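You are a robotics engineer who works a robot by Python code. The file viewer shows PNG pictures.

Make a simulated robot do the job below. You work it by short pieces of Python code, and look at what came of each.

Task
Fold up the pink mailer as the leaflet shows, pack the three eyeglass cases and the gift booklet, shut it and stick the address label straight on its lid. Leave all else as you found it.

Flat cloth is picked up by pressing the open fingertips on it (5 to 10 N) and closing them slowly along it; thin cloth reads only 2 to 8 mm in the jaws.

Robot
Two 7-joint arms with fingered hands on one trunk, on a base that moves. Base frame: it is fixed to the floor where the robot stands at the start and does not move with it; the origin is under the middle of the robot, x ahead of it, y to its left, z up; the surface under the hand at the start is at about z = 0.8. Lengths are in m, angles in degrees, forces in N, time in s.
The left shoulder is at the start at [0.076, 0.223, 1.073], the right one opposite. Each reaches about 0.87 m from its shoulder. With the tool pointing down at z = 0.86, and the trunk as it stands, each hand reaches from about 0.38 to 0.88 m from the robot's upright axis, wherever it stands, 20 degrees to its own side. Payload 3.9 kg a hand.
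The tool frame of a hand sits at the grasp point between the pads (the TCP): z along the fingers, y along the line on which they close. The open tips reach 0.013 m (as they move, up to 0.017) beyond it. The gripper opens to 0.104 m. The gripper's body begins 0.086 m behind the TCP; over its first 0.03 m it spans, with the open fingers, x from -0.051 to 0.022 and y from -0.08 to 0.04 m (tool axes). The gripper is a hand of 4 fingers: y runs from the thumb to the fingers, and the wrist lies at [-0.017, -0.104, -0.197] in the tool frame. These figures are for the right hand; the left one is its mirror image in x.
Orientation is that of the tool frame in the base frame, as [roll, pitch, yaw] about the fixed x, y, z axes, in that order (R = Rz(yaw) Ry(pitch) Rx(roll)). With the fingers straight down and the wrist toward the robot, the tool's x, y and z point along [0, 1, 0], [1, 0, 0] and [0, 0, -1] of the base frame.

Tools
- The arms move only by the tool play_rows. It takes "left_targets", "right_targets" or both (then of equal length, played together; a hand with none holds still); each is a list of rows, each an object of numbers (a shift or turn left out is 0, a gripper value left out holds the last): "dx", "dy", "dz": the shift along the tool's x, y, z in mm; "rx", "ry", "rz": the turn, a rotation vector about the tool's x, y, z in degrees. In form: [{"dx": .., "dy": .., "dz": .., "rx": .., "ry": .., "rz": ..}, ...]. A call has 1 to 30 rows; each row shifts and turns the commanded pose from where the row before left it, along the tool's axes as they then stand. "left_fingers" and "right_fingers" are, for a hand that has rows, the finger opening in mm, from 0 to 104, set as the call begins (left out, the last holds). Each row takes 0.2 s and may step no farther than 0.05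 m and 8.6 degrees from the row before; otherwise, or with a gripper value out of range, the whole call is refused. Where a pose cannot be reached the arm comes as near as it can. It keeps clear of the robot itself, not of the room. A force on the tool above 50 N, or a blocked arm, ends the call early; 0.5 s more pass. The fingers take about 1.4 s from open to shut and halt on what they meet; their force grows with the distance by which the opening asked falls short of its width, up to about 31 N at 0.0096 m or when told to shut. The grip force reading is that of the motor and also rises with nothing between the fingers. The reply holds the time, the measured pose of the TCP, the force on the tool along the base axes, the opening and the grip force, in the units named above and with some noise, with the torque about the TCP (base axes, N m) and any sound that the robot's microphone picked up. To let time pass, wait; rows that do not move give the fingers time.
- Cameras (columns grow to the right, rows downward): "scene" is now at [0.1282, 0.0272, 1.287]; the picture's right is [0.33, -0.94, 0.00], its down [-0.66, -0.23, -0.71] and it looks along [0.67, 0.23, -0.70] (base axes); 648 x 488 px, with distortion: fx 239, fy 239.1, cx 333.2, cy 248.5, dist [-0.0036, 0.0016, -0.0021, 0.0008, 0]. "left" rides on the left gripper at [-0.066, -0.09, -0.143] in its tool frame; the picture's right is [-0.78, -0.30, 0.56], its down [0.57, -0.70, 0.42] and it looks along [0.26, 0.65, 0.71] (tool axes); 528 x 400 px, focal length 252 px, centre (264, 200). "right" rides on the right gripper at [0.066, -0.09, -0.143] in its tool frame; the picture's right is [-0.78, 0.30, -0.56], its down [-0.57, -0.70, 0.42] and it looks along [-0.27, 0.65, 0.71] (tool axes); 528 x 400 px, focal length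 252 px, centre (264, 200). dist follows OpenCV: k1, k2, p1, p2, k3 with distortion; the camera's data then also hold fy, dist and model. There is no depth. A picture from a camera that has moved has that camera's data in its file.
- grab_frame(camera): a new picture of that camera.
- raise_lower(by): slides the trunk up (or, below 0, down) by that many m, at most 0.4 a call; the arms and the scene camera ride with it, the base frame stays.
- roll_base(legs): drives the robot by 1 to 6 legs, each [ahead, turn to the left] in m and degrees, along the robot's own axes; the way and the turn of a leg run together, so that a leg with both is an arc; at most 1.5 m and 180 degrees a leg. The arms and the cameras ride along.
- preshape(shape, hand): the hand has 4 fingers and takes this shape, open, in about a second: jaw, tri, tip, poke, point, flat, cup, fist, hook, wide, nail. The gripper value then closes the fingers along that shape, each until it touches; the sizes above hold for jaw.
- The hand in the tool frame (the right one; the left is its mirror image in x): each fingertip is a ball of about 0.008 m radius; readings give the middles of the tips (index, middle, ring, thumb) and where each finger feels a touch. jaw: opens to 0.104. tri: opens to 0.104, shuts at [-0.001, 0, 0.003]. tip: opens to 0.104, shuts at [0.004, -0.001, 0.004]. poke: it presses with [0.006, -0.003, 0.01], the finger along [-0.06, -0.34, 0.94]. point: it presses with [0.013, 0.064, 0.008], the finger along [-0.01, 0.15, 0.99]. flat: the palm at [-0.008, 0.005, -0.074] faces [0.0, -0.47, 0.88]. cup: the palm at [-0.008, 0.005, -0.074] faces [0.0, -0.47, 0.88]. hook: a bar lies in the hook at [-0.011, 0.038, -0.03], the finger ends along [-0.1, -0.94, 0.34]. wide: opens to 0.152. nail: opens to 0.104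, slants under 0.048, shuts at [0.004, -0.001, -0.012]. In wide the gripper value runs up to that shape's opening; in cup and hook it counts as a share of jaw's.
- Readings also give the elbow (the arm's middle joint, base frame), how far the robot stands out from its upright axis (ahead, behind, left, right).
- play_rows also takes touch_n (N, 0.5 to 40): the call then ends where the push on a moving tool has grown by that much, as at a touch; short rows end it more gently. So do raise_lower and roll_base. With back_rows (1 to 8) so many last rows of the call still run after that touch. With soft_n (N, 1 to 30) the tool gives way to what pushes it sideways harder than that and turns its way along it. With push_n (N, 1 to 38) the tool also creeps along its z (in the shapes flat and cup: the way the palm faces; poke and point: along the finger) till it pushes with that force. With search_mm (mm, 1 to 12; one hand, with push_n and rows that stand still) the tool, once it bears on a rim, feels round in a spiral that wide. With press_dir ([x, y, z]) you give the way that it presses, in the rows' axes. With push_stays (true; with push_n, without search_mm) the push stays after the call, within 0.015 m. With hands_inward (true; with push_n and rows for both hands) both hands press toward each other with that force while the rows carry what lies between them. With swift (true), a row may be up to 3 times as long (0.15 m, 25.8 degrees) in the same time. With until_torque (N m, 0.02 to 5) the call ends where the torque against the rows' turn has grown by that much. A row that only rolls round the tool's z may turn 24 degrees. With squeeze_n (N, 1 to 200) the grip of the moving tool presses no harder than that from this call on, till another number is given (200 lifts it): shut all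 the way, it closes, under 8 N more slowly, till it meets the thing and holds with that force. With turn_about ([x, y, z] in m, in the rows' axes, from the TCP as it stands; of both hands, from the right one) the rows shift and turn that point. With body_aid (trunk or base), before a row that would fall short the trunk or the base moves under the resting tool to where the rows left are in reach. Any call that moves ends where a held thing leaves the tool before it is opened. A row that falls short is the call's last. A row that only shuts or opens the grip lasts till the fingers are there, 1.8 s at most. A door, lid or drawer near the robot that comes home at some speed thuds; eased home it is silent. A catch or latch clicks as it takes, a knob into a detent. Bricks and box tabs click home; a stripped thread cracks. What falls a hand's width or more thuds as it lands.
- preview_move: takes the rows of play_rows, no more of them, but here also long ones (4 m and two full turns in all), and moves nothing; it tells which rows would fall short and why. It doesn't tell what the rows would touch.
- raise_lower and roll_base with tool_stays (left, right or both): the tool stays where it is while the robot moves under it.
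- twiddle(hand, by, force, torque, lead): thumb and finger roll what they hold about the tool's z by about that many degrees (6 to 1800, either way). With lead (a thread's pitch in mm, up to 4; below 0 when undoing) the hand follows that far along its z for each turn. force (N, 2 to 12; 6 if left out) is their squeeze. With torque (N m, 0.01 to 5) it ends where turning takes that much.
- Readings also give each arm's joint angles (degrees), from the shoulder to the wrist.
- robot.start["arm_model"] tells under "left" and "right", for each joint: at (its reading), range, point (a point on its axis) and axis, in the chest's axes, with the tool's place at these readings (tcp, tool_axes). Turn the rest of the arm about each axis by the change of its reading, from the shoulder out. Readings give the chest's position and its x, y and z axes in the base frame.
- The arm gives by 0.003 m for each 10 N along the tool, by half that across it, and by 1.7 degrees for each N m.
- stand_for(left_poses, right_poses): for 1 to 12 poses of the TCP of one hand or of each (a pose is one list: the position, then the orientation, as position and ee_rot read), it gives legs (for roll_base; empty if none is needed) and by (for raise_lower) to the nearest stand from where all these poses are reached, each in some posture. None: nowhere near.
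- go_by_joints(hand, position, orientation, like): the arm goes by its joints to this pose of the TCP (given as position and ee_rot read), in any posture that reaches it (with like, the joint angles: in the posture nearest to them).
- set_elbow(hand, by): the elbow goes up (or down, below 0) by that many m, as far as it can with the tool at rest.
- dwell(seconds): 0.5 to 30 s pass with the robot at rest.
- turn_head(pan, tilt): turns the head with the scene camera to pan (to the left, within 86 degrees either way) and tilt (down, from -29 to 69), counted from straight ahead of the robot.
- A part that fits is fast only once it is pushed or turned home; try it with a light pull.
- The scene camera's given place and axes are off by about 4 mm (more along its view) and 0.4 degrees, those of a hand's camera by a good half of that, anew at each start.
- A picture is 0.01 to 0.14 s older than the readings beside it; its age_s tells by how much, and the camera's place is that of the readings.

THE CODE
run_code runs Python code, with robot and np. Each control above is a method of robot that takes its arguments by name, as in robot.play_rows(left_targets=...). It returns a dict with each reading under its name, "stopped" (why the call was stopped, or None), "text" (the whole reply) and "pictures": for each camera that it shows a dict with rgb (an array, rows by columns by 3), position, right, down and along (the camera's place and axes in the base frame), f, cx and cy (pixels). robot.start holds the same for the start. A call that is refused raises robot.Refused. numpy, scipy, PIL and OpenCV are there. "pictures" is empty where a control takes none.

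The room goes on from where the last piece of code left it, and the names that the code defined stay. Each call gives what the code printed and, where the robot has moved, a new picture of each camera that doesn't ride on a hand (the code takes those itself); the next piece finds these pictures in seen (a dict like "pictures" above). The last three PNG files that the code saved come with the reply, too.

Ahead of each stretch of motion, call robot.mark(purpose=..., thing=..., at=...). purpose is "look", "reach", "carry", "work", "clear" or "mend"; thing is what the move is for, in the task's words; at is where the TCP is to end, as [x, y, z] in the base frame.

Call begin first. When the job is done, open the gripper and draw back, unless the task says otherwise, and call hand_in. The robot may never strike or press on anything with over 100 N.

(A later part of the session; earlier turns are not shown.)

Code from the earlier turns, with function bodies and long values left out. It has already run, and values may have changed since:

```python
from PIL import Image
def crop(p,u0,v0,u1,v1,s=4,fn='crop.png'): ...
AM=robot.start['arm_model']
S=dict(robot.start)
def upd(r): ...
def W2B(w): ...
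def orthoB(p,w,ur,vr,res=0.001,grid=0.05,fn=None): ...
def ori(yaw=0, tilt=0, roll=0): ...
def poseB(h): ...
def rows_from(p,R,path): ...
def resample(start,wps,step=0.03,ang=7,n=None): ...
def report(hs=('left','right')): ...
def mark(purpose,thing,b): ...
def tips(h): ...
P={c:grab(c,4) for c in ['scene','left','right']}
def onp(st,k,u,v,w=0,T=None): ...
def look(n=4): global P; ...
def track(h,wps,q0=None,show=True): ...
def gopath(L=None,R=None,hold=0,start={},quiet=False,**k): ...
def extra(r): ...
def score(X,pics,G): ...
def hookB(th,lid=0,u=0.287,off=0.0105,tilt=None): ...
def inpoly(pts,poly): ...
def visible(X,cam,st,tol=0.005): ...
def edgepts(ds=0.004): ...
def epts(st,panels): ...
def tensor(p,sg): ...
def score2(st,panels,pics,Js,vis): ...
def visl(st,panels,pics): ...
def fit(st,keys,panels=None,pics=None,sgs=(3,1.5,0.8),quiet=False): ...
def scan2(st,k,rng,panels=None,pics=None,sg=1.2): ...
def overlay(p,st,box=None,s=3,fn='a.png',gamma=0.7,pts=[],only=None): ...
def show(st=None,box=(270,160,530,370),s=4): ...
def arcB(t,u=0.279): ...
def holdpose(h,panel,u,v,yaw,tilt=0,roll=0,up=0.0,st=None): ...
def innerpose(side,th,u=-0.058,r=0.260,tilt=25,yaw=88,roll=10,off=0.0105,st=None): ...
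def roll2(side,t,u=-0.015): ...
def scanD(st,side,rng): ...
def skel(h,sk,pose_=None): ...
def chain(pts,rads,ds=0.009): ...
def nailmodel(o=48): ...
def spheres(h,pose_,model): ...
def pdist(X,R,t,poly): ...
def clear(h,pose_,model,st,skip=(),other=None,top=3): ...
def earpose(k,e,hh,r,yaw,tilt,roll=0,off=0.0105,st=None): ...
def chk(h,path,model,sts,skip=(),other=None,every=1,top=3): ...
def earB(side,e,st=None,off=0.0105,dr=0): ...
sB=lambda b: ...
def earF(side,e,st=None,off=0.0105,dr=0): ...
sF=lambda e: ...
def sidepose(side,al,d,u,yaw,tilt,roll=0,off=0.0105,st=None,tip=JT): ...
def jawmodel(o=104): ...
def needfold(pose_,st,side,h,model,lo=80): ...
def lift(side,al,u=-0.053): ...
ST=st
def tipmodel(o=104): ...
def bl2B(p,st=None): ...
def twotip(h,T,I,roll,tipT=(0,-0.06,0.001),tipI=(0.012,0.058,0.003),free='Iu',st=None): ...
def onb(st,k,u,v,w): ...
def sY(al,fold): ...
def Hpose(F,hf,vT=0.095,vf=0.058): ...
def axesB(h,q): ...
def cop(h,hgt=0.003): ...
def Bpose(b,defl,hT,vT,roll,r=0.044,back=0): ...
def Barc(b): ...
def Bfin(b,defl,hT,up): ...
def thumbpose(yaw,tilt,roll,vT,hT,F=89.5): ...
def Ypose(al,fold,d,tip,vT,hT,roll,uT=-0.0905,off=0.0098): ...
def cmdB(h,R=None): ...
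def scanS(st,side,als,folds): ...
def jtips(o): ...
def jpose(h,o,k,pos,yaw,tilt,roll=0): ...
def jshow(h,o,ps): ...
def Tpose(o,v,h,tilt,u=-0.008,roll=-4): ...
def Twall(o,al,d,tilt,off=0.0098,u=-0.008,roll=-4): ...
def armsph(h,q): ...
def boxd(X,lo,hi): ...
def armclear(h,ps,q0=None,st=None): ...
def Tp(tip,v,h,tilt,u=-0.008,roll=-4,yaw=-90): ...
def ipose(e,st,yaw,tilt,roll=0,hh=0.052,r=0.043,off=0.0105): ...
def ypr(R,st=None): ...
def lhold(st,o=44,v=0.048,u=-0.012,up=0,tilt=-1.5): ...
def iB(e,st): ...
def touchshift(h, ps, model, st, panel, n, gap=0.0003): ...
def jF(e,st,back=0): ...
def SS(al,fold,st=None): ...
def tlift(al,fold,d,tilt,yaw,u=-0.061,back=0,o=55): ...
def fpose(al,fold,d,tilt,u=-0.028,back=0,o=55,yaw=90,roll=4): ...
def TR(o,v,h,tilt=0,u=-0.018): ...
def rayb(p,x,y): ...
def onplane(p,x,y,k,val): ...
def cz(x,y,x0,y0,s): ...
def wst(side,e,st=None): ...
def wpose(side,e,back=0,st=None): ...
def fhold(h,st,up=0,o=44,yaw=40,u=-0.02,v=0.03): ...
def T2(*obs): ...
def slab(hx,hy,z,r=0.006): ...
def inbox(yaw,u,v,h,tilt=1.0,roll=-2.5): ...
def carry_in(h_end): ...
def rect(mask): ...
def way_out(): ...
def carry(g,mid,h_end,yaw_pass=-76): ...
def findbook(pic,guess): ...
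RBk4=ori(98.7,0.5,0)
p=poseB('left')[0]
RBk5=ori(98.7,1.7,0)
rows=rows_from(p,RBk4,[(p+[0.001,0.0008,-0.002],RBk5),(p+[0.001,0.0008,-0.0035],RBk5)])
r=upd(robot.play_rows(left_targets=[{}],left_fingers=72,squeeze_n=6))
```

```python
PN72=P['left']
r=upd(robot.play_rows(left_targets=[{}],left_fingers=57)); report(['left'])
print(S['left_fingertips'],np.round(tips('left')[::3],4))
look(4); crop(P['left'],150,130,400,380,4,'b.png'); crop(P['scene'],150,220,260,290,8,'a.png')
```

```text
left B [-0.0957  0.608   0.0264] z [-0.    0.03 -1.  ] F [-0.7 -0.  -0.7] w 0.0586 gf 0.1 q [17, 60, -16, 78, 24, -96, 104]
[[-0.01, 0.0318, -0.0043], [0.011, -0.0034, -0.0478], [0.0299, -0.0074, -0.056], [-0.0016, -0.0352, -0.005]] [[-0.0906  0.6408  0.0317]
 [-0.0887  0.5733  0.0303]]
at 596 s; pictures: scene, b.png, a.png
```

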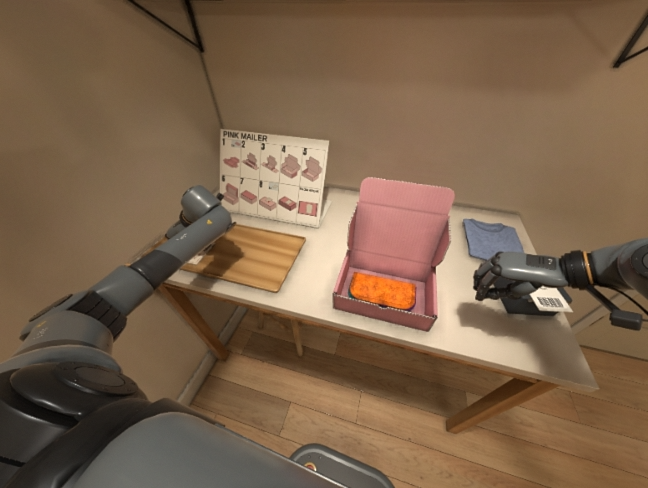

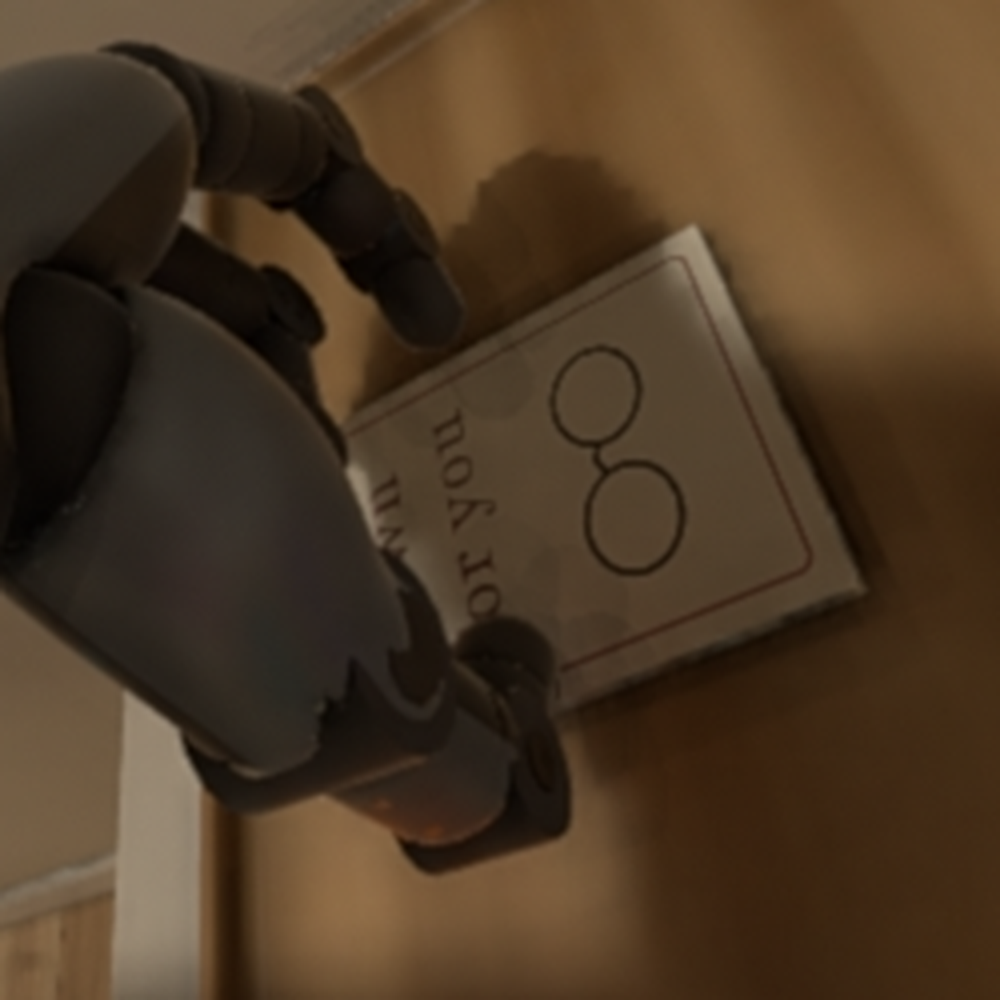

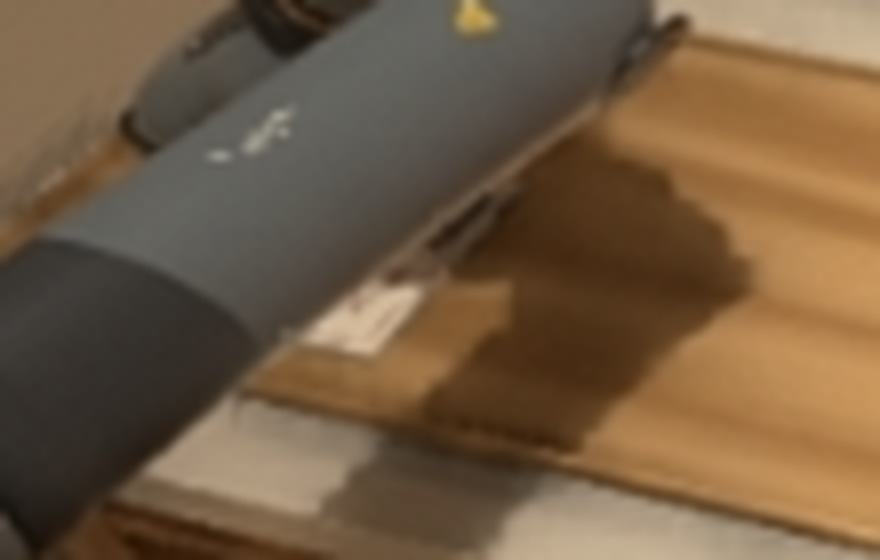

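```python
PN57=P['left']
r=upd(robot.play_rows(left_targets=[{}],left_fingers=63)); report(['left'])
print(S['left_fingertips'],np.round(tips('left')[::3],4))
look(6); PN63=P['left']
ims=[]
for pic in (PN72,PN63,PN57):
    a=np.array(Image.fromarray(pic['rgb']).crop((220,160,290,230)).resize((490,490),Image.BICUBIC)).astype(float)
    b=np.array(Image.fromarray(pic['rgb']).crop((245,275,315,350)).resize((490,525),Image.BICUBIC)).astype(float)
    ims.append(np.clip(255*(np.vstack([a,b])/140)**0.8,0,255).astype(np.uint8))
Image.fromarray(np.hstack(ims)).save('a.png')
```

```text
left B [-0.0957  0.608   0.0264] z [-0.    0.03 -1.  ] F [-1.3 -0.1 -0.3] w 0.0633 gf 0.1 q [17, 60, -16, 78, 24, -96, 104]
[[-0.0097, 0.0378, -0.0004], [0.0109, -0.003, -0.0466], [0.0298, -0.0067, -0.0542], [0.0001, -0.0411, -0.003]] [[-0.0919  0.6468  0.028 ]
 [-0.0895  0.5673  0.0281]]
at 596 s; pictures: scene, a.png
```

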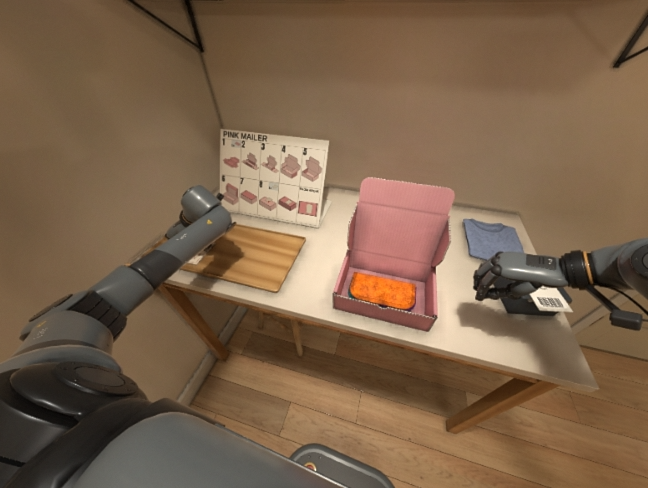

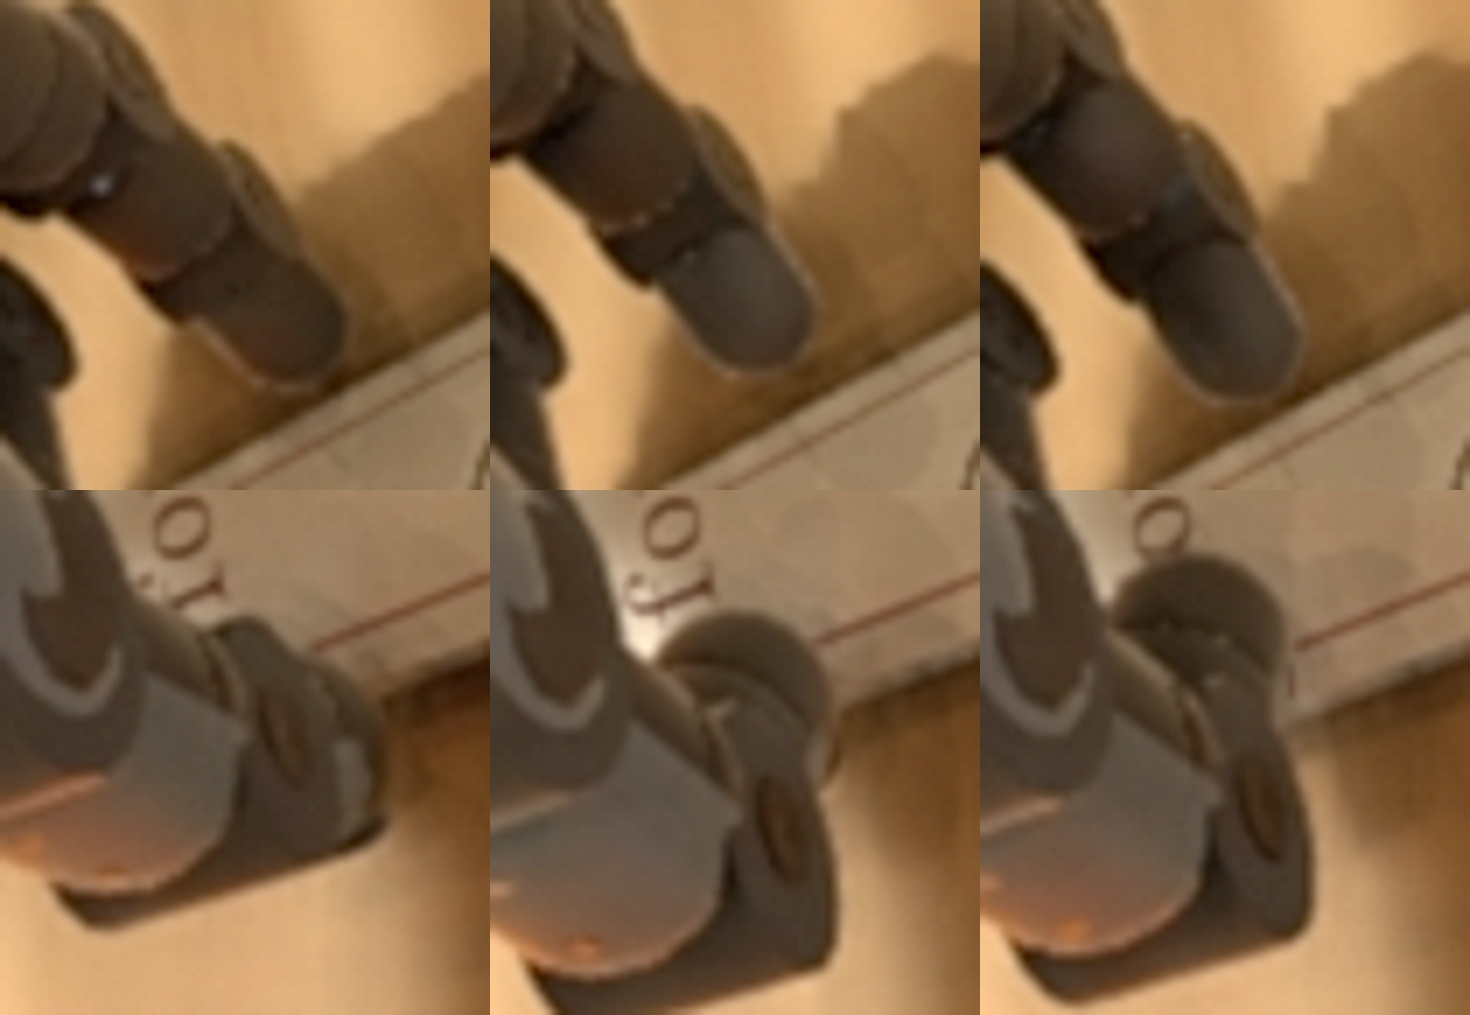

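```python
p=poseB('left')[0]; t5=np.array([-0.0955,0.6082,0])
r=gopath(L=[(t5+[0,0,z],RBk5) for z in (0.022,0.019,0.017,0.0155,0.014,0.0125,0.011,0.0095)],start={'left':(p,RBk5)},touch_n=2.5)
print(S['left_fingertips'][::3],np.round(tips('left')[::3],4))
look(3); crop(P['left'],150,130,400,380,4,'b.png')
```

```text
STOPPED stopped in row 7 (left hand): the force on the tool changed by as much as was asked; the commanded pose now lies on the row's line, as far along as the tool got
  > left_touch: [[-0.0097, 0.037, 0.0062], -, -, [-0.0011, -0.0358, 0.0035]]
  > stopped in row 7 (left hand): the force on the tool changed by as much as was asked; the commanded pose now lies on the row's line, as far along as the tool got
left B [-0.0942  0.6077  0.0147] z [-0.    0.03 -1.  ] F [ 0.3 -0.3  1. ] w 0.0637 gf 0.1 q [17, 59, -17, 76, 24, -95, 104]
[[-0.0097, 0.0378, -0.0004], [-0.0006, -0.0408, -0.0029]] [[-0.0904  0.6465  0.0163]
 [-0.0874  0.5674  0.0163]]
at 598 s; pictures: scene, b.png
```

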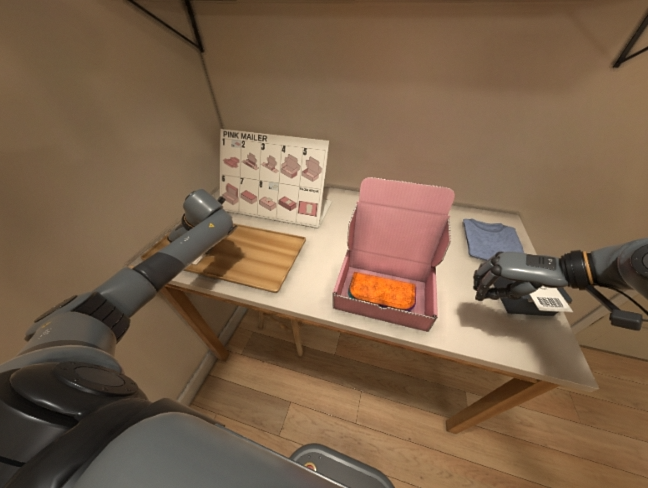

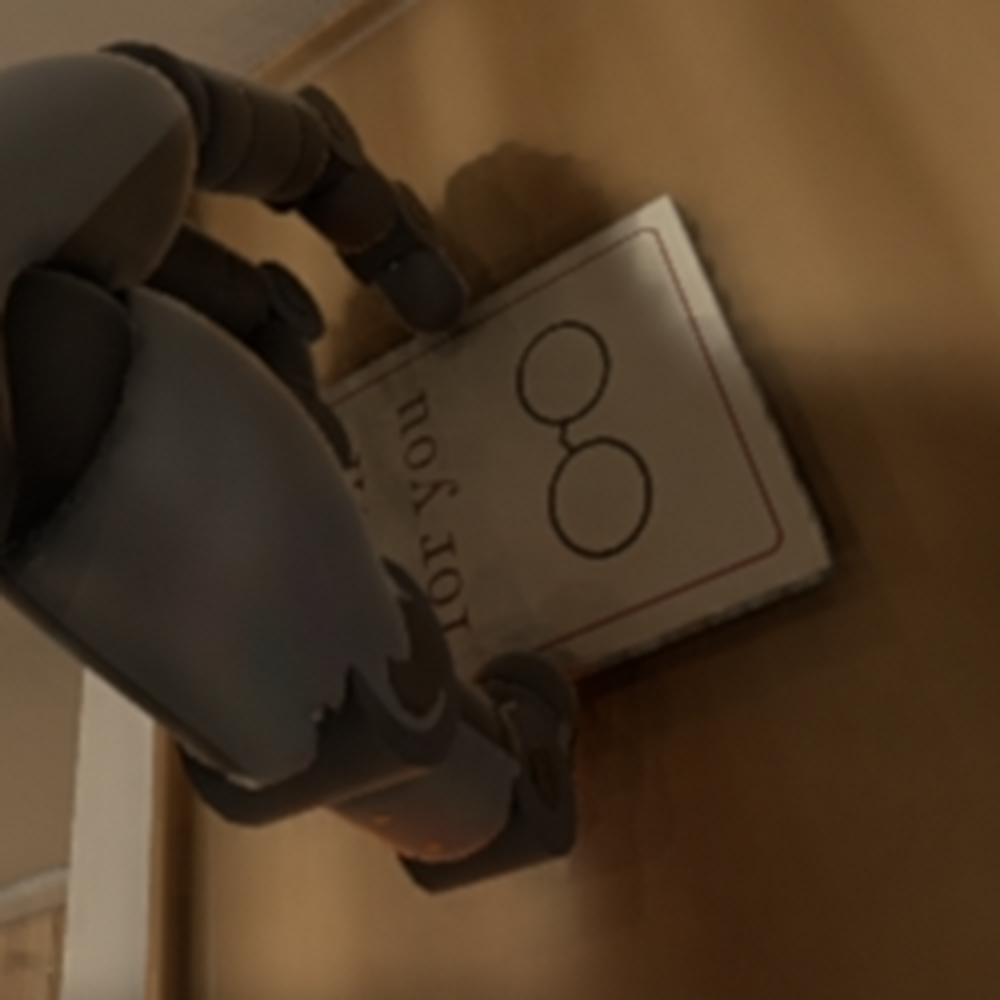

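```python
r=upd(robot.play_rows(left_targets=[dict(dz=0.8),{},{}],push_n=4)); extra(r)
print(S['left_fingertips'][::3],np.round(tips('left')[::3],4))
r=upd(robot.play_rows(left_targets=[dict(dz=1.0),{},{},{}],left_fingers=53,squeeze_n=7,push_n=4)); extra(r); report(['left'])
print(S['left_fingertips'][::3],np.round(tips('left')[::3],4))
look(3); crop(P['left'],150,130,400,380,4,'b.png')
```

```text
> left_mean force: [0.48, -0.34, 3.29]
  > left_touch: [[-0.0102, 0.0383, 0.006], -, -, [-0.0011, -0.0352, 0.0027]]
  > right_mean force: [0.16, -0.35, -0.03]
[[-0.0096, 0.038, -0.0015], [0.0, -0.0406, -0.0031]] [[-0.0897  0.6458  0.0176]
 [-0.0873  0.5667  0.0166]]
  > left_mean force: [0.19, -0.09, 4.85]
  > left_touch: [[-0.0056, 0.0382, 0.0058], -, -, [0.0012, -0.0364, 0.0045]]
  > right_mean force: [-0.13, -0.25, -0.27]
left B [-0.0935  0.6072  0.0154] z [-0.    0.03 -1.  ] F [-1.1  0.2  5.3] w 0.0622 gf 6.9 q [17, 59, -17, 76, 24, -95, 104]
[[-0.0099, 0.0366, -0.002], [-0.0003, -0.0376, -0.0041]] [[-0.0892  0.6448  0.0184]
 [-0.0875  0.57    0.0185]]
at 600 s; pictures: scene, b.png
```

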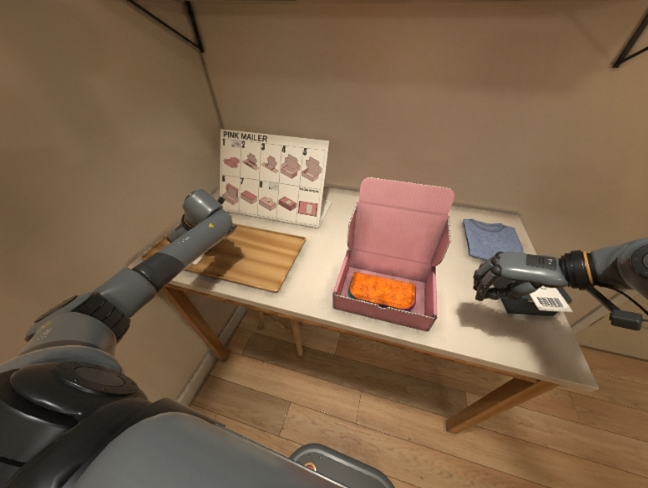

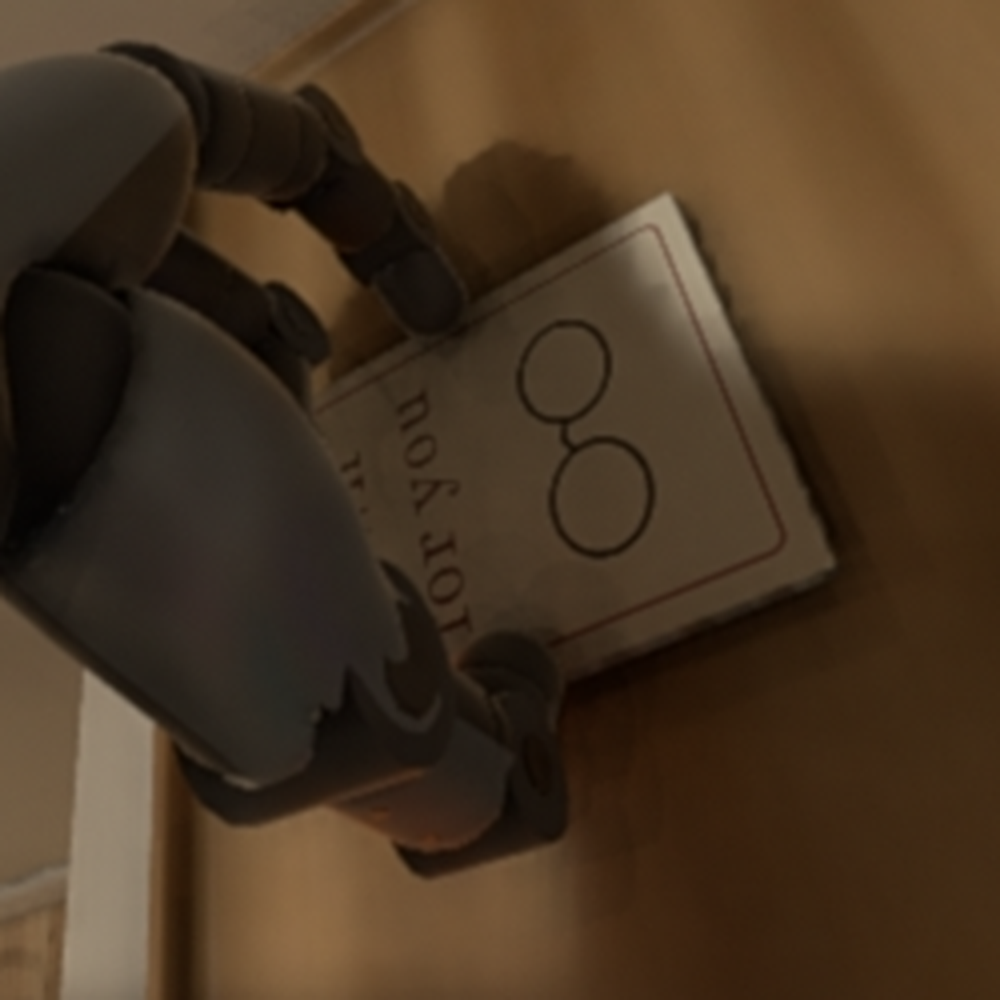

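```python
mark('carry','gift booklet',inbox(0,0,0,0.042)[0])
r=upd(robot.play_rows(left_targets=[dict(dz=-2),dict(dz=-2),dict(dz=-3),dict(dz=-4),dict(dz=-5)])); print(r['stopped']); extra(r); report(['left'])
print(S['left_fingertips'][::3],np.round(tips('left')[::3],4))
look(2); crop(P['left'],150,130,400,380,4,'b.png')
```

```text
None
  > left_touch: [[-0.0058, 0.037, 0.0074], -, -, [0.004, -0.0365, 0.0076]]
left B [-0.0936  0.6078  0.0291] z [-0.    0.03 -1.  ] F [-0.6  0.1 -0.1] w 0.0632 gf 7.1 q [17, 60, -16, 78, 24, -97, 104]
[[-0.0101, 0.0359, -0.0029], [0.0, -0.0372, -0.0027]] [[-0.0889  0.6447  0.033 ]
 [-0.088   0.571   0.0308]]
at 602 s; pictures: scene, b.png
```

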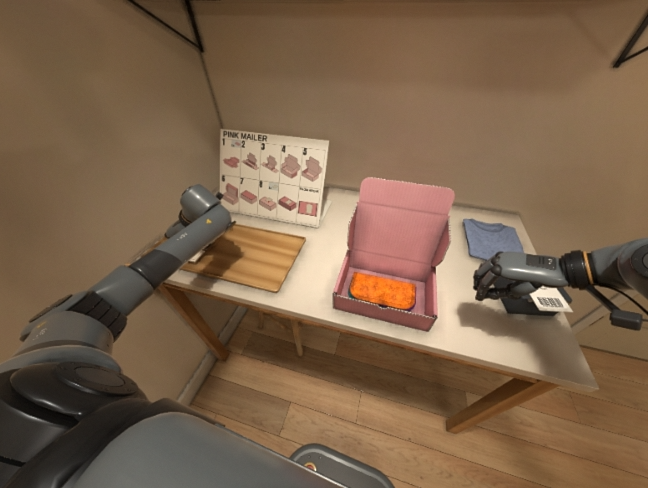

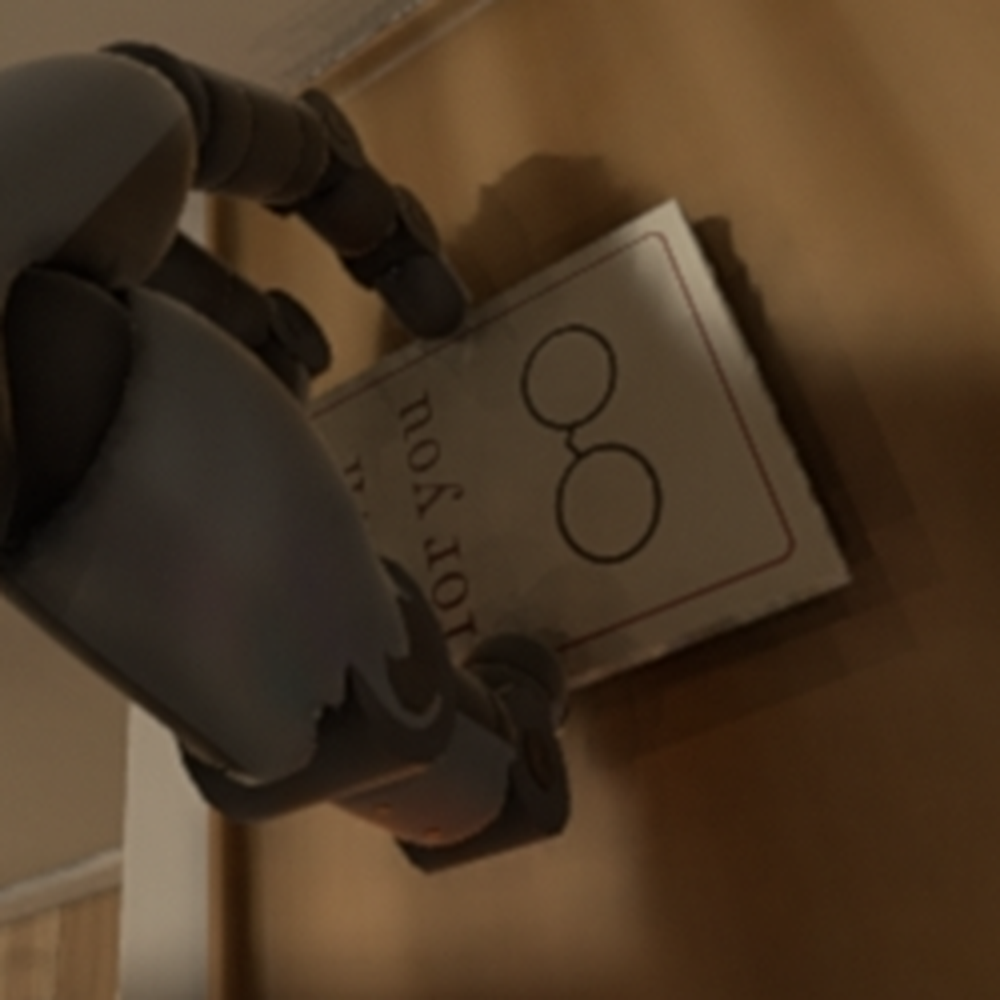

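```python
BOOK={**nailmodel(62),'book':slab(0.057,0.043,0.009,0.004)}
st_=(poseB('left')[0],RBk5)
o_=lambda y: ori(y,1.7,0)
ib=lambda y,u,v,h: inbox(y,u,v,h,1.7,0)
W1=[((-0.092,0.595,0.042),o_(88)),((-0.088,0.53,0.05),o_(45)),((-0.082,0.45,0.058),o_(2)),((-0.082,0.37,0.075),o_(-30))]
W2=[((-0.115,0.27,0.10),o_(-52)),ib(-62,-0.056,0.19,0.11),ib(-62,-0.064,0.11,0.11),ib(-45,-0.054,0.045,0.11),ib(-18,-0.026,0.008,0.108),ib(6.5,-0.001,0,0.092),ib(6.5,0.0,0.003,0.056)]
pp1=resample(st_,W1,0.03,7); pp2=resample(W1[-1],W2,0.03,7)
print(len(pp1),len(pp2),sorted([clear('left',p,BOOK,ST,top=1)[0] for p in pp2],key=lambda c:c[1])[:4])
q=track('left',W1+W2)
PB0=P['left']
r=gopath(L=pp1,start={'left':st_})
print(S['left_fingertips'][::3])
look(2); crop(P['left'],150,130,400,380,4,'b.png')
```

```text
19 21 [('thumb-F', 11), ('book-F', 18), ('book-F', 18), ('book-bL', 19)]
[-0.092  0.595  0.042] [14, 70, -21, 87, 33, -90, 103] marg 24 err 0.0 0.0 elbow [-0.46  0.48  0.25] wrist [-0.11  0.49  0.24]
[-0.088  0.53   0.05 ] [-4, 83, -15, 105, 38, -62, 81] marg 38 err 0.0 0.0 elbow [-0.52  0.51  0.31] wrist [-0.18  0.46  0.24]
[-0.082  0.45   0.058] [-8, 95, -17, 111, 57, -33, 46] marg 32 err 0.0 0.0 elbow [-0.52  0.51  0.37] wrist [-0.19  0.46  0.25]
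[-0.082  0.37   0.075] [4, 93, -19, 113, 89, -36, -4] marg 31 err 0.0 0.0 elbow [-0.5   0.51  0.36] wrist [-0.17  0.44  0.27]
[-0.115  0.27   0.1  ] [8, 86, -14, 121, 94, -49, -18] marg 22 err 0.0 0.0 elbow [-0.49  0.51  0.33] wrist [-0.17  0.37  0.29]
[-0.152  0.185  0.11 ] [13, 79, -18, 131, 88, -55, -14] marg 13 err 0.0 0.0 elbow [-0.47  0.5   0.3 ] wrist [-0.19  0.29  0.3 ]
[-0.161  0.105  0.11 ] [25, 69, -31, 134, 72, -59, 1] marg 9 err 0.0 0.0 elbow [-0.43  0.47  0.27] wrist [-0.2   0.21  0.3 ]
[-0.151  0.04   0.11 ] [34, 58, -45, 134, 46, -67, 32] marg 9 err 0.0 0.0 elbow [-0.38  0.43  0.23] wrist [-0.22  0.13  0.3 ]
[-0.123  0.003  0.108] [46, 48, -59, 127, 29, -81, 67] marg 16 err 0.0 0.0 elbow [-0.33  0.38  0.24] wrist [-0.22  0.05  0.3 ]
[-0.098 -0.005  0.092] [60, 43, -72, 118, 30, -92, 95] marg 23 err 0.0 0.0 elbow [-0.29  0.34  0.27] wrist [-0.21 -0.    0.29]
[-0.097 -0.002  0.056] [60, 44, -78, 116, 28, -87, 99] marg 27 err 0.0 0.0 elbow [-0.29  0.34  0.27] wrist [-0.21  0.    0.25]
  > left_touch: [[-0.0047, 0.037, 0.0064], -, -, [0.0049, -0.0364, 0.0061]]
left B [-0.0827  0.3693  0.0724] z [ 0.02 -0.01 -1.  ] F [-0.2 -0.6  0. ] w 0.0631 gf 7.3 q [-2, 83, -8, 113, 82, -45, -4]
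[[-0.0101, 0.0359, -0.0029], [0.001, -0.0365, -0.0022]]
at 606 s; pictures: scene, b.png
```

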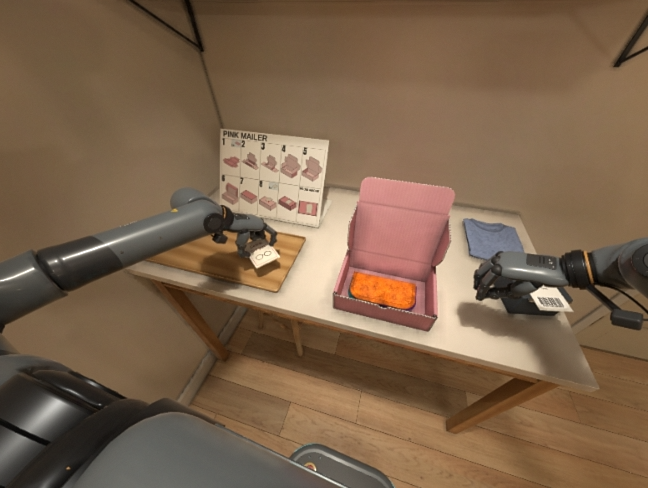

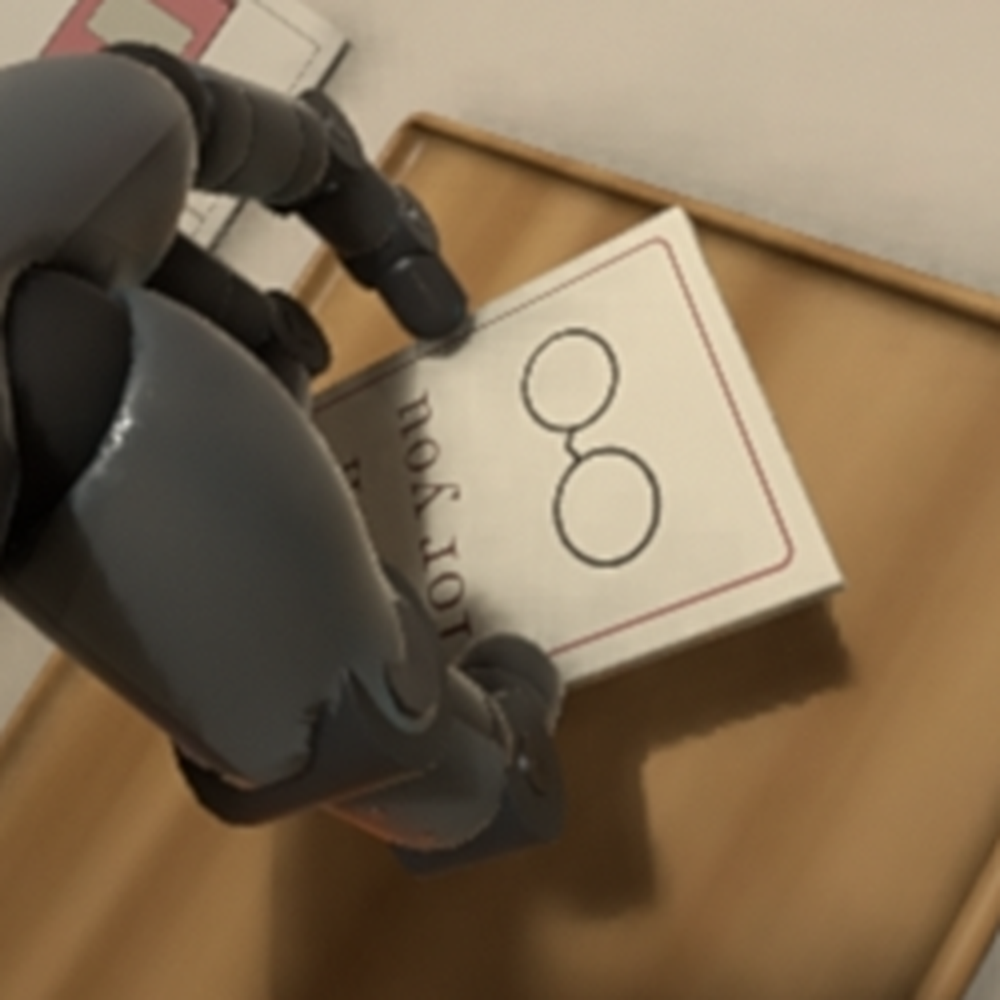

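```python
r=gopath(L=pp2,start={'left':W1[-1]})
if not r['stopped']:
    p=poseB('left')[0]; Re=W2[-1][1]; tg=ib(6.5,0.0,0.003,0.034)[0]
    r=gopath(L=[(p+(tg-p)*f,Re) for f in (0.3,0.5,0.65,0.8,0.9,1.0)],start={'left':(p,Re)},touch_n=1.2)
last=(poseB('left')[0],W2[-1][1])
look(2); crop(P['left'],0,0,528,400,2,'b.png'); crop(P['right'],120,80,380,300,4,'c.png')
```

```text
> left_touch: [[-0.0053, 0.0372, 0.0081], -, -, [0.0053, -0.0372, 0.0068]]
left B [-0.0969 -0.003   0.0559] z [ 0.03 -0.   -1.  ] F [0.  0.1 0.1] w 0.0629 gf 7.0 q [39, 30, -58, 112, 11, -95, 79]
STOPPED stopped in row 5 (left hand): the force on the tool changed by as much as was asked; the commanded pose now lies on the row's line, as far along as the tool got
  > left_touch: [[-0.0056, 0.0373, 0.007], -, -, [0.0035, -0.0374, 0.0066]]
  > stopped in row 5 (left hand): the force on the tool changed by as much as was asked; the commanded pose now lies on the row's line, as far along as the tool got
left B [-0.0974 -0.0045  0.0382] z [ 0.02 -0.   -1.  ] F [0.3 0.2 0.3] w 0.0628 gf 6.7 q [38, 30, -59, 111, 10, -93, 79]
at 613 s; pictures: scene, b.png, c.png
```

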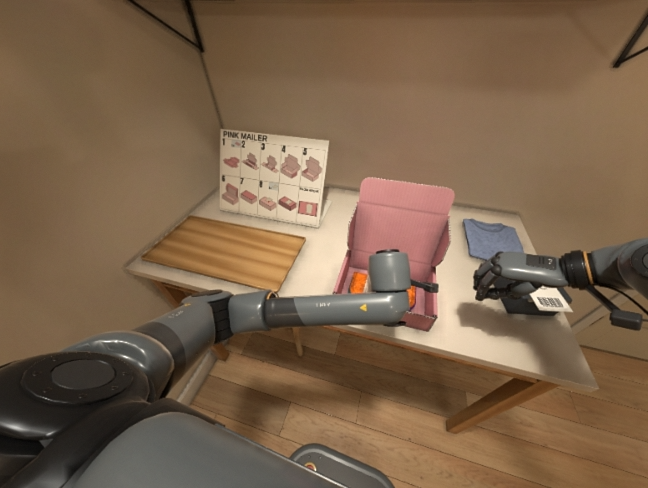

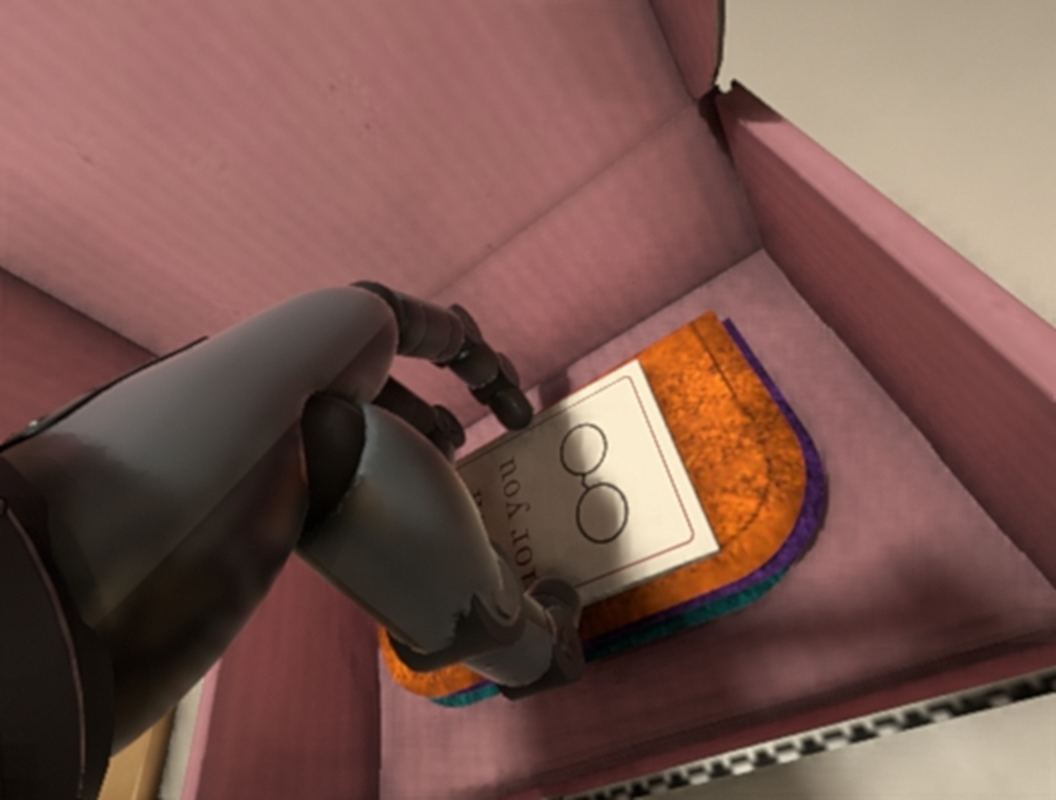

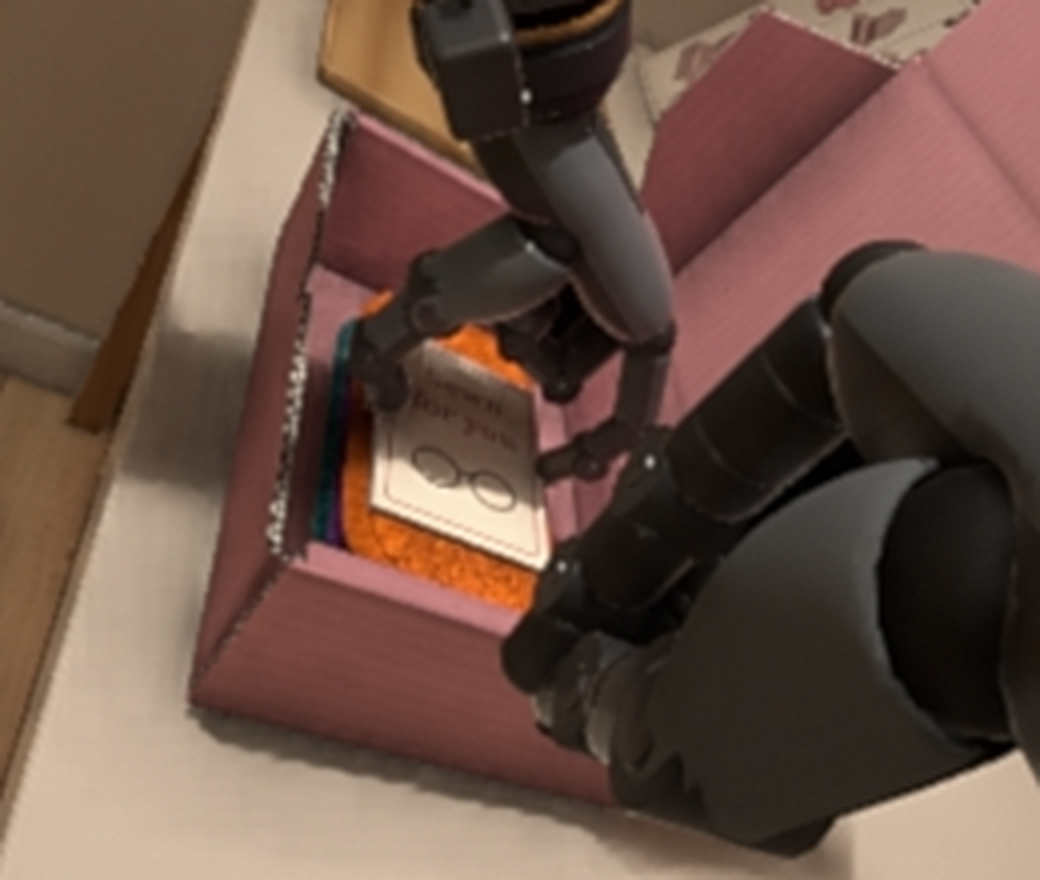

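```python
def bhold(up=0,tilt=28,o=80,u=-0.034,v=0.1238,yaw=-90):
    R=ori(ST['yaw']+yaw,tilt,-4); return bl2B((u,v,0.0845+up))-R@(jtips(o)['M']*[-1,1,1]),R
J80=jawmodel(80)
hp=bhold(); print(hp[0],jshow('left',80,hp))
def lidst(al,th=0,B=85.,F=88.): return {**ST,'B':B,'F':F,'lid':180-B-al,'tuck':th,'wL':90. if al<65 else 88.,'wR':90. if al<65 else 87.}
for al in (95,60,40,20,0): print(al,clear('left',hp,J80,lidst(al),top=5))
WL=[ib(6,0,0.003,0.06),ib(2,-0.002,0.002,0.098),ib(-20,-0.027,0.012,0.112),inbox(-48,-0.052,0.05,0.112,3,-2),inbox(-72,-0.058,0.11,0.105,12,-4),inbox(-86,-0.05,0.158,0.088,23,-4),bhold(0.014)]
q=track('left',WL+[hp]); print(armclear('left',hp,q,ST))
pp=resample(last,WL,0.03,7)
print([clear('left',p,J80,ST,top=1)[0] for p in pp])
print([clear('left',p,nailmodel(67),ST,top=1)[0] for p in pp])
print(AM['right']['range'])
```

```text
[-0.14248078  0.1625593   0.06649089] {'T': [-0.048, 0.208, 0.043], 'I': [-0.056, 0.124, 0.086], 'M': [-0.034, 0.124, 0.084], 'R': [-0.011, 0.126, 0.086]}
95 [('mtip-sL', 0), ('mtip-bL', 0), ('itip-sL', 2), ('itip-bL', 2), ('rtip-sL', 2)]
60 [('mtip-sL', 0), ('mtip-bL', 0), ('itip-sL', 2), ('itip-bL', 2), ('rtip-sL', 2)]
40 [('mtip-sL', 0), ('mtip-bL', 0), ('itip-sL', 2), ('itip-bL', 2), ('rtip-sL', 2)]
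20 [('mtip-sL', 0), ('mtip-bL', 0), ('itip-sL', 2), ('itip-bL', 2), ('rtip-sL', 2)]
0 [('mtip-sL', 0), ('mtip-bL', 0), ('itip-sL', 2), ('itip-bL', 2), ('rtip-sL', 2)]
[-0.097 -0.002  0.06 ] [44, 35, -63, 114, 17, -94, 84] marg 21 err 0.0 0.0 elbow [-0.33  0.33  0.19] wrist [-0.21  0.    0.25]
[-0.099 -0.003  0.098] [56, 44, -69, 120, 29, -90, 89] marg 24 err 0.0 0.0 elbow [-0.3   0.35  0.26] wrist [-0.21  0.01  0.29]
[-0.124  0.007  0.112] [56, 56, -68, 129, 34, -74, 72] marg 14 err 0.0 0.0 elbow [-0.32  0.4   0.29] wrist [-0.22  0.06  0.31]
[-0.149  0.045  0.112] [50, 72, -62, 135, 54, -49, 37] marg 9 err 0.0 0.0 elbow [-0.37  0.46  0.32] wrist [-0.21  0.15  0.3 ]
[-0.155  0.105  0.105] [40, 83, -49, 128, 105, -37, -25] marg 15 err 0.0 0.0 elbow [-0.42  0.49  0.35] wrist [-0.17  0.25  0.27]
[-0.146  0.153  0.088] [15, 62, -15, 111, 116, -66, -57] marg 32 err 0.0 0.0 elbow [-0.45  0.47  0.23] wrist [-0.13  0.33  0.23]
[-0.142  0.163  0.08 ] [12, 51, -7, 105, 113, -78, -62] marg 37 err 0.0 0.0 elbow [-0.46  0.44  0.18] wrist [-0.12  0.35  0.2 ]
[-0.142  0.163  0.066] [12, 48, -6, 104, 111, -79, -63] marg 35 err 0.0 0.0 elbow [-0.46  0.43  0.17] wrist [-0.12  0.35  0.19]
([('tray', 95), ('table', 125), ('wL', 188)], array([ 11.69369999,  47.82966817,  -6.21066219, 103.66379896,
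       111.04330173, -79.25945913, -62.91394078]))
[('ttip-F', 26), ('ttip-F', 30), ('ttip-F', 27), ('ttip-F', 25), ('ttip-F', 26), ('ttip-F', 26), ('ttip-F', 25), ('ttip-F', 24), ('ttip-F', 23), ('ttip-F', 22), ('ttip-F', 18), ('ttip-sL', 15), ('ttip-bL', 21), ('ring-wL', 33), ('rtip-bL', 27), ('mtip-bL', 18), ('mtip-sL', 14)]
[('thumb-F', 11), ('index-lid', 24), ('index-lid', 33), ('thumb-F', 36), ('thumb-F', 40), ('ttip-F', 41), ('ttip-F', 40), ('ttip-F', 39), ('ttip-F', 38), ('ttip-F', 37), ('ttip-F', 34), ('ttip-sL', 29), ('ttip-sL', 31), ('ring-wL', 35), ('ring-wL', 35), ('itip-bL', 31), ('itip-sL', 29)]
[[-66.0, 170.0], [-23.0, 147.0], [-147.0, 147.0], [2.0, 144.0], [-164.0, 164.0], [-115.0, 115.0], [-172.0, 172.0]]
at 613 s; pictures: none, as the robot has not moved
```

```python
OO=64; J64=jawmodel(OO); Lh=0.1555
def tuckpt(st,t,v,off=0.0095):
    return onp(st,'tuck',0.309+t,v,-off) if t>=0 else onp(st,'lid',0.309+t,v,-off)
def rpose(st,key,t,v,yaw,tilt,roll=0,off=0.0095,o=OO):
    R=ori(ST['yaw']+yaw,tilt,roll); return tuckpt(st,t,v,off)-R@jtips(o)[key],R
OTHL=spheres('left',hp,J80)[:2]
def P1pose(al):
    st=lidst(al,2 if al<93 else 0)
    t=np.interp(al,[2,12,25,40,60,95],[-0.026,-0.014,0.018,0.034,0.036,0.04]); tilt=np.interp(al,[2,12,25,40,60,95],[-5,-17,-24,-18,-8,0])
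    yaw=np.interp(al,[2,40,95],[8,15,20])
    return st,rpose(st,'I',t,np.interp(al,[2,95],[0.03,0.0]),yaw,tilt)
for q0 in (np.array(S['right_joint angles']),):
    q=q0
    for al in (95,85,70,55,40,32,25,18,12,6,2):
        st,ps=P1pose(al); q=track('right',[ps],q)
        print('   ',al,clear('right',ps,J64,st,other=OTHL,top=5))
```

```text
[-0.018 -0.029  0.272] [82, 48, -62, 103, 66, -74, 50] marg 40 err 0.0 0.0 elbow [-0.31 -0.36  0.39] wrist [-0.11 -0.08  0.47]
    95 [('itip-tuck', 0), ('index-tuck', 1), ('mtip-tuck', 8), ('middle-tuck', 9), ('rtip-tuck', 15)]
[-0.054 -0.025  0.274] [89, 53, -69, 110, 72, -73, 57] marg 34 err 0.0 0.0 elbow [-0.32 -0.37  0.42] wrist [-0.14 -0.07  0.47]
    85 [('itip-tuck', 0), ('index-tuck', 4), ('mtip-tuck', 7), ('middle-tuck', 11), ('rtip-tuck', 15)]
[-0.103 -0.019  0.266] [94, 56, -74, 118, 77, -73, 65] marg 26 err 0.0 0.0 elbow [-0.33 -0.38  0.45] wrist [-0.18 -0.06  0.47]
    70 [('itip-tuck', 0), ('mtip-tuck', 6), ('index-tuck', 6), ('middle-tuck', 12), ('rtip-tuck', 14)]
[-0.148 -0.013  0.247] [97, 57, -77, 124, 81, -74, 71] marg 20 err 0.0 0.0 elbow [-0.34 -0.37  0.46] wrist [-0.21 -0.05  0.46]
    55 [('itip-tuck', 0), ('mtip-tuck', 5), ('index-tuck', 8), ('rtip-tuck', 12), ('middle-tuck', 13)]
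[-0.183 -0.006  0.219] [99, 55, -80, 125, 87, -75, 74] marg 18 err 0.0 0.0 elbow [-0.33 -0.36  0.46] wrist [-0.22 -0.03  0.44]
    40 [('itip-tuck', 0), ('mtip-tuck', 3), ('index-tuck', 10), ('rtip-tuck', 10), ('middle-tuck', 13)]
[-0.192 -0.003  0.196] [99, 53, -83, 124, 87, -75, 76] marg 19 err 0.0 0.0 elbow [-0.33 -0.36  0.46] wrist [-0.21 -0.03  0.42]
    32 [('itip-tuck', 0), ('mtip-tuck', 2), ('rtip-tuck', 9), ('index-tuck', 10), ('middle-tuck', 12)]
[-0.196  0.001  0.175] [97, 51, -84, 123, 88, -75, 77] marg 21 err 0.0 0.0 elbow [-0.32 -0.35  0.45] wrist [-0.21 -0.02  0.4 ]
    25 [('itip-tuck', -1), ('mtip-tuck', 1), ('rtip-tuck', 7), ('mtip-lid', 8), ('index-tuck', 9)]
[-0.19   0.003  0.149] [94, 50, -86, 125, 78, -73, 82] marg 19 err 0.0 0.0 elbow [-0.32 -0.35  0.43] wrist [-0.22 -0.02  0.37]
    18 [('itip-tuck', -1), ('itip-lid', -1), ('mtip-lid', 1), ('mtip-tuck', 1), ('rtip-lid', 6)]
[-0.182  0.006  0.128] [89, 49, -87, 125, 70, -73, 86] marg 19 err 0.0 0.0 elbow [-0.31 -0.35  0.41] wrist [-0.22 -0.02  0.35]
    12 [('itip-lid', -1), ('mtip-lid', 0), ('rtip-lid', 5), ('itip-tuck', 7), ('index-lid', 9)]
[-0.18   0.008  0.108] [83, 48, -87, 128, 55, -75, 92] marg 16 err 0.0 0.0 elbow [-0.31 -0.36  0.38] wrist [-0.25 -0.02  0.32]
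    6 [('itip-lid', -1), ('mtip-lid', 0), ('rtip-lid', 4), ('ttip-tuck', 9), ('index-lid', 9)]
[-0.177  0.01   0.096] [77, 47, -87, 128, 44, -78, 94] marg 15 err 0.0 0.0 elbow [-0.32 -0.36  0.35] wrist [-0.26 -0.02  0.3 ]
    2 [('itip-lid', -1), ('mtip-lid', 0), ('rtip-lid', 4), ('ttip-tuck', 8), ('index-lid', 9)]
at 613 s; pictures: none, as the robot has not moved
```

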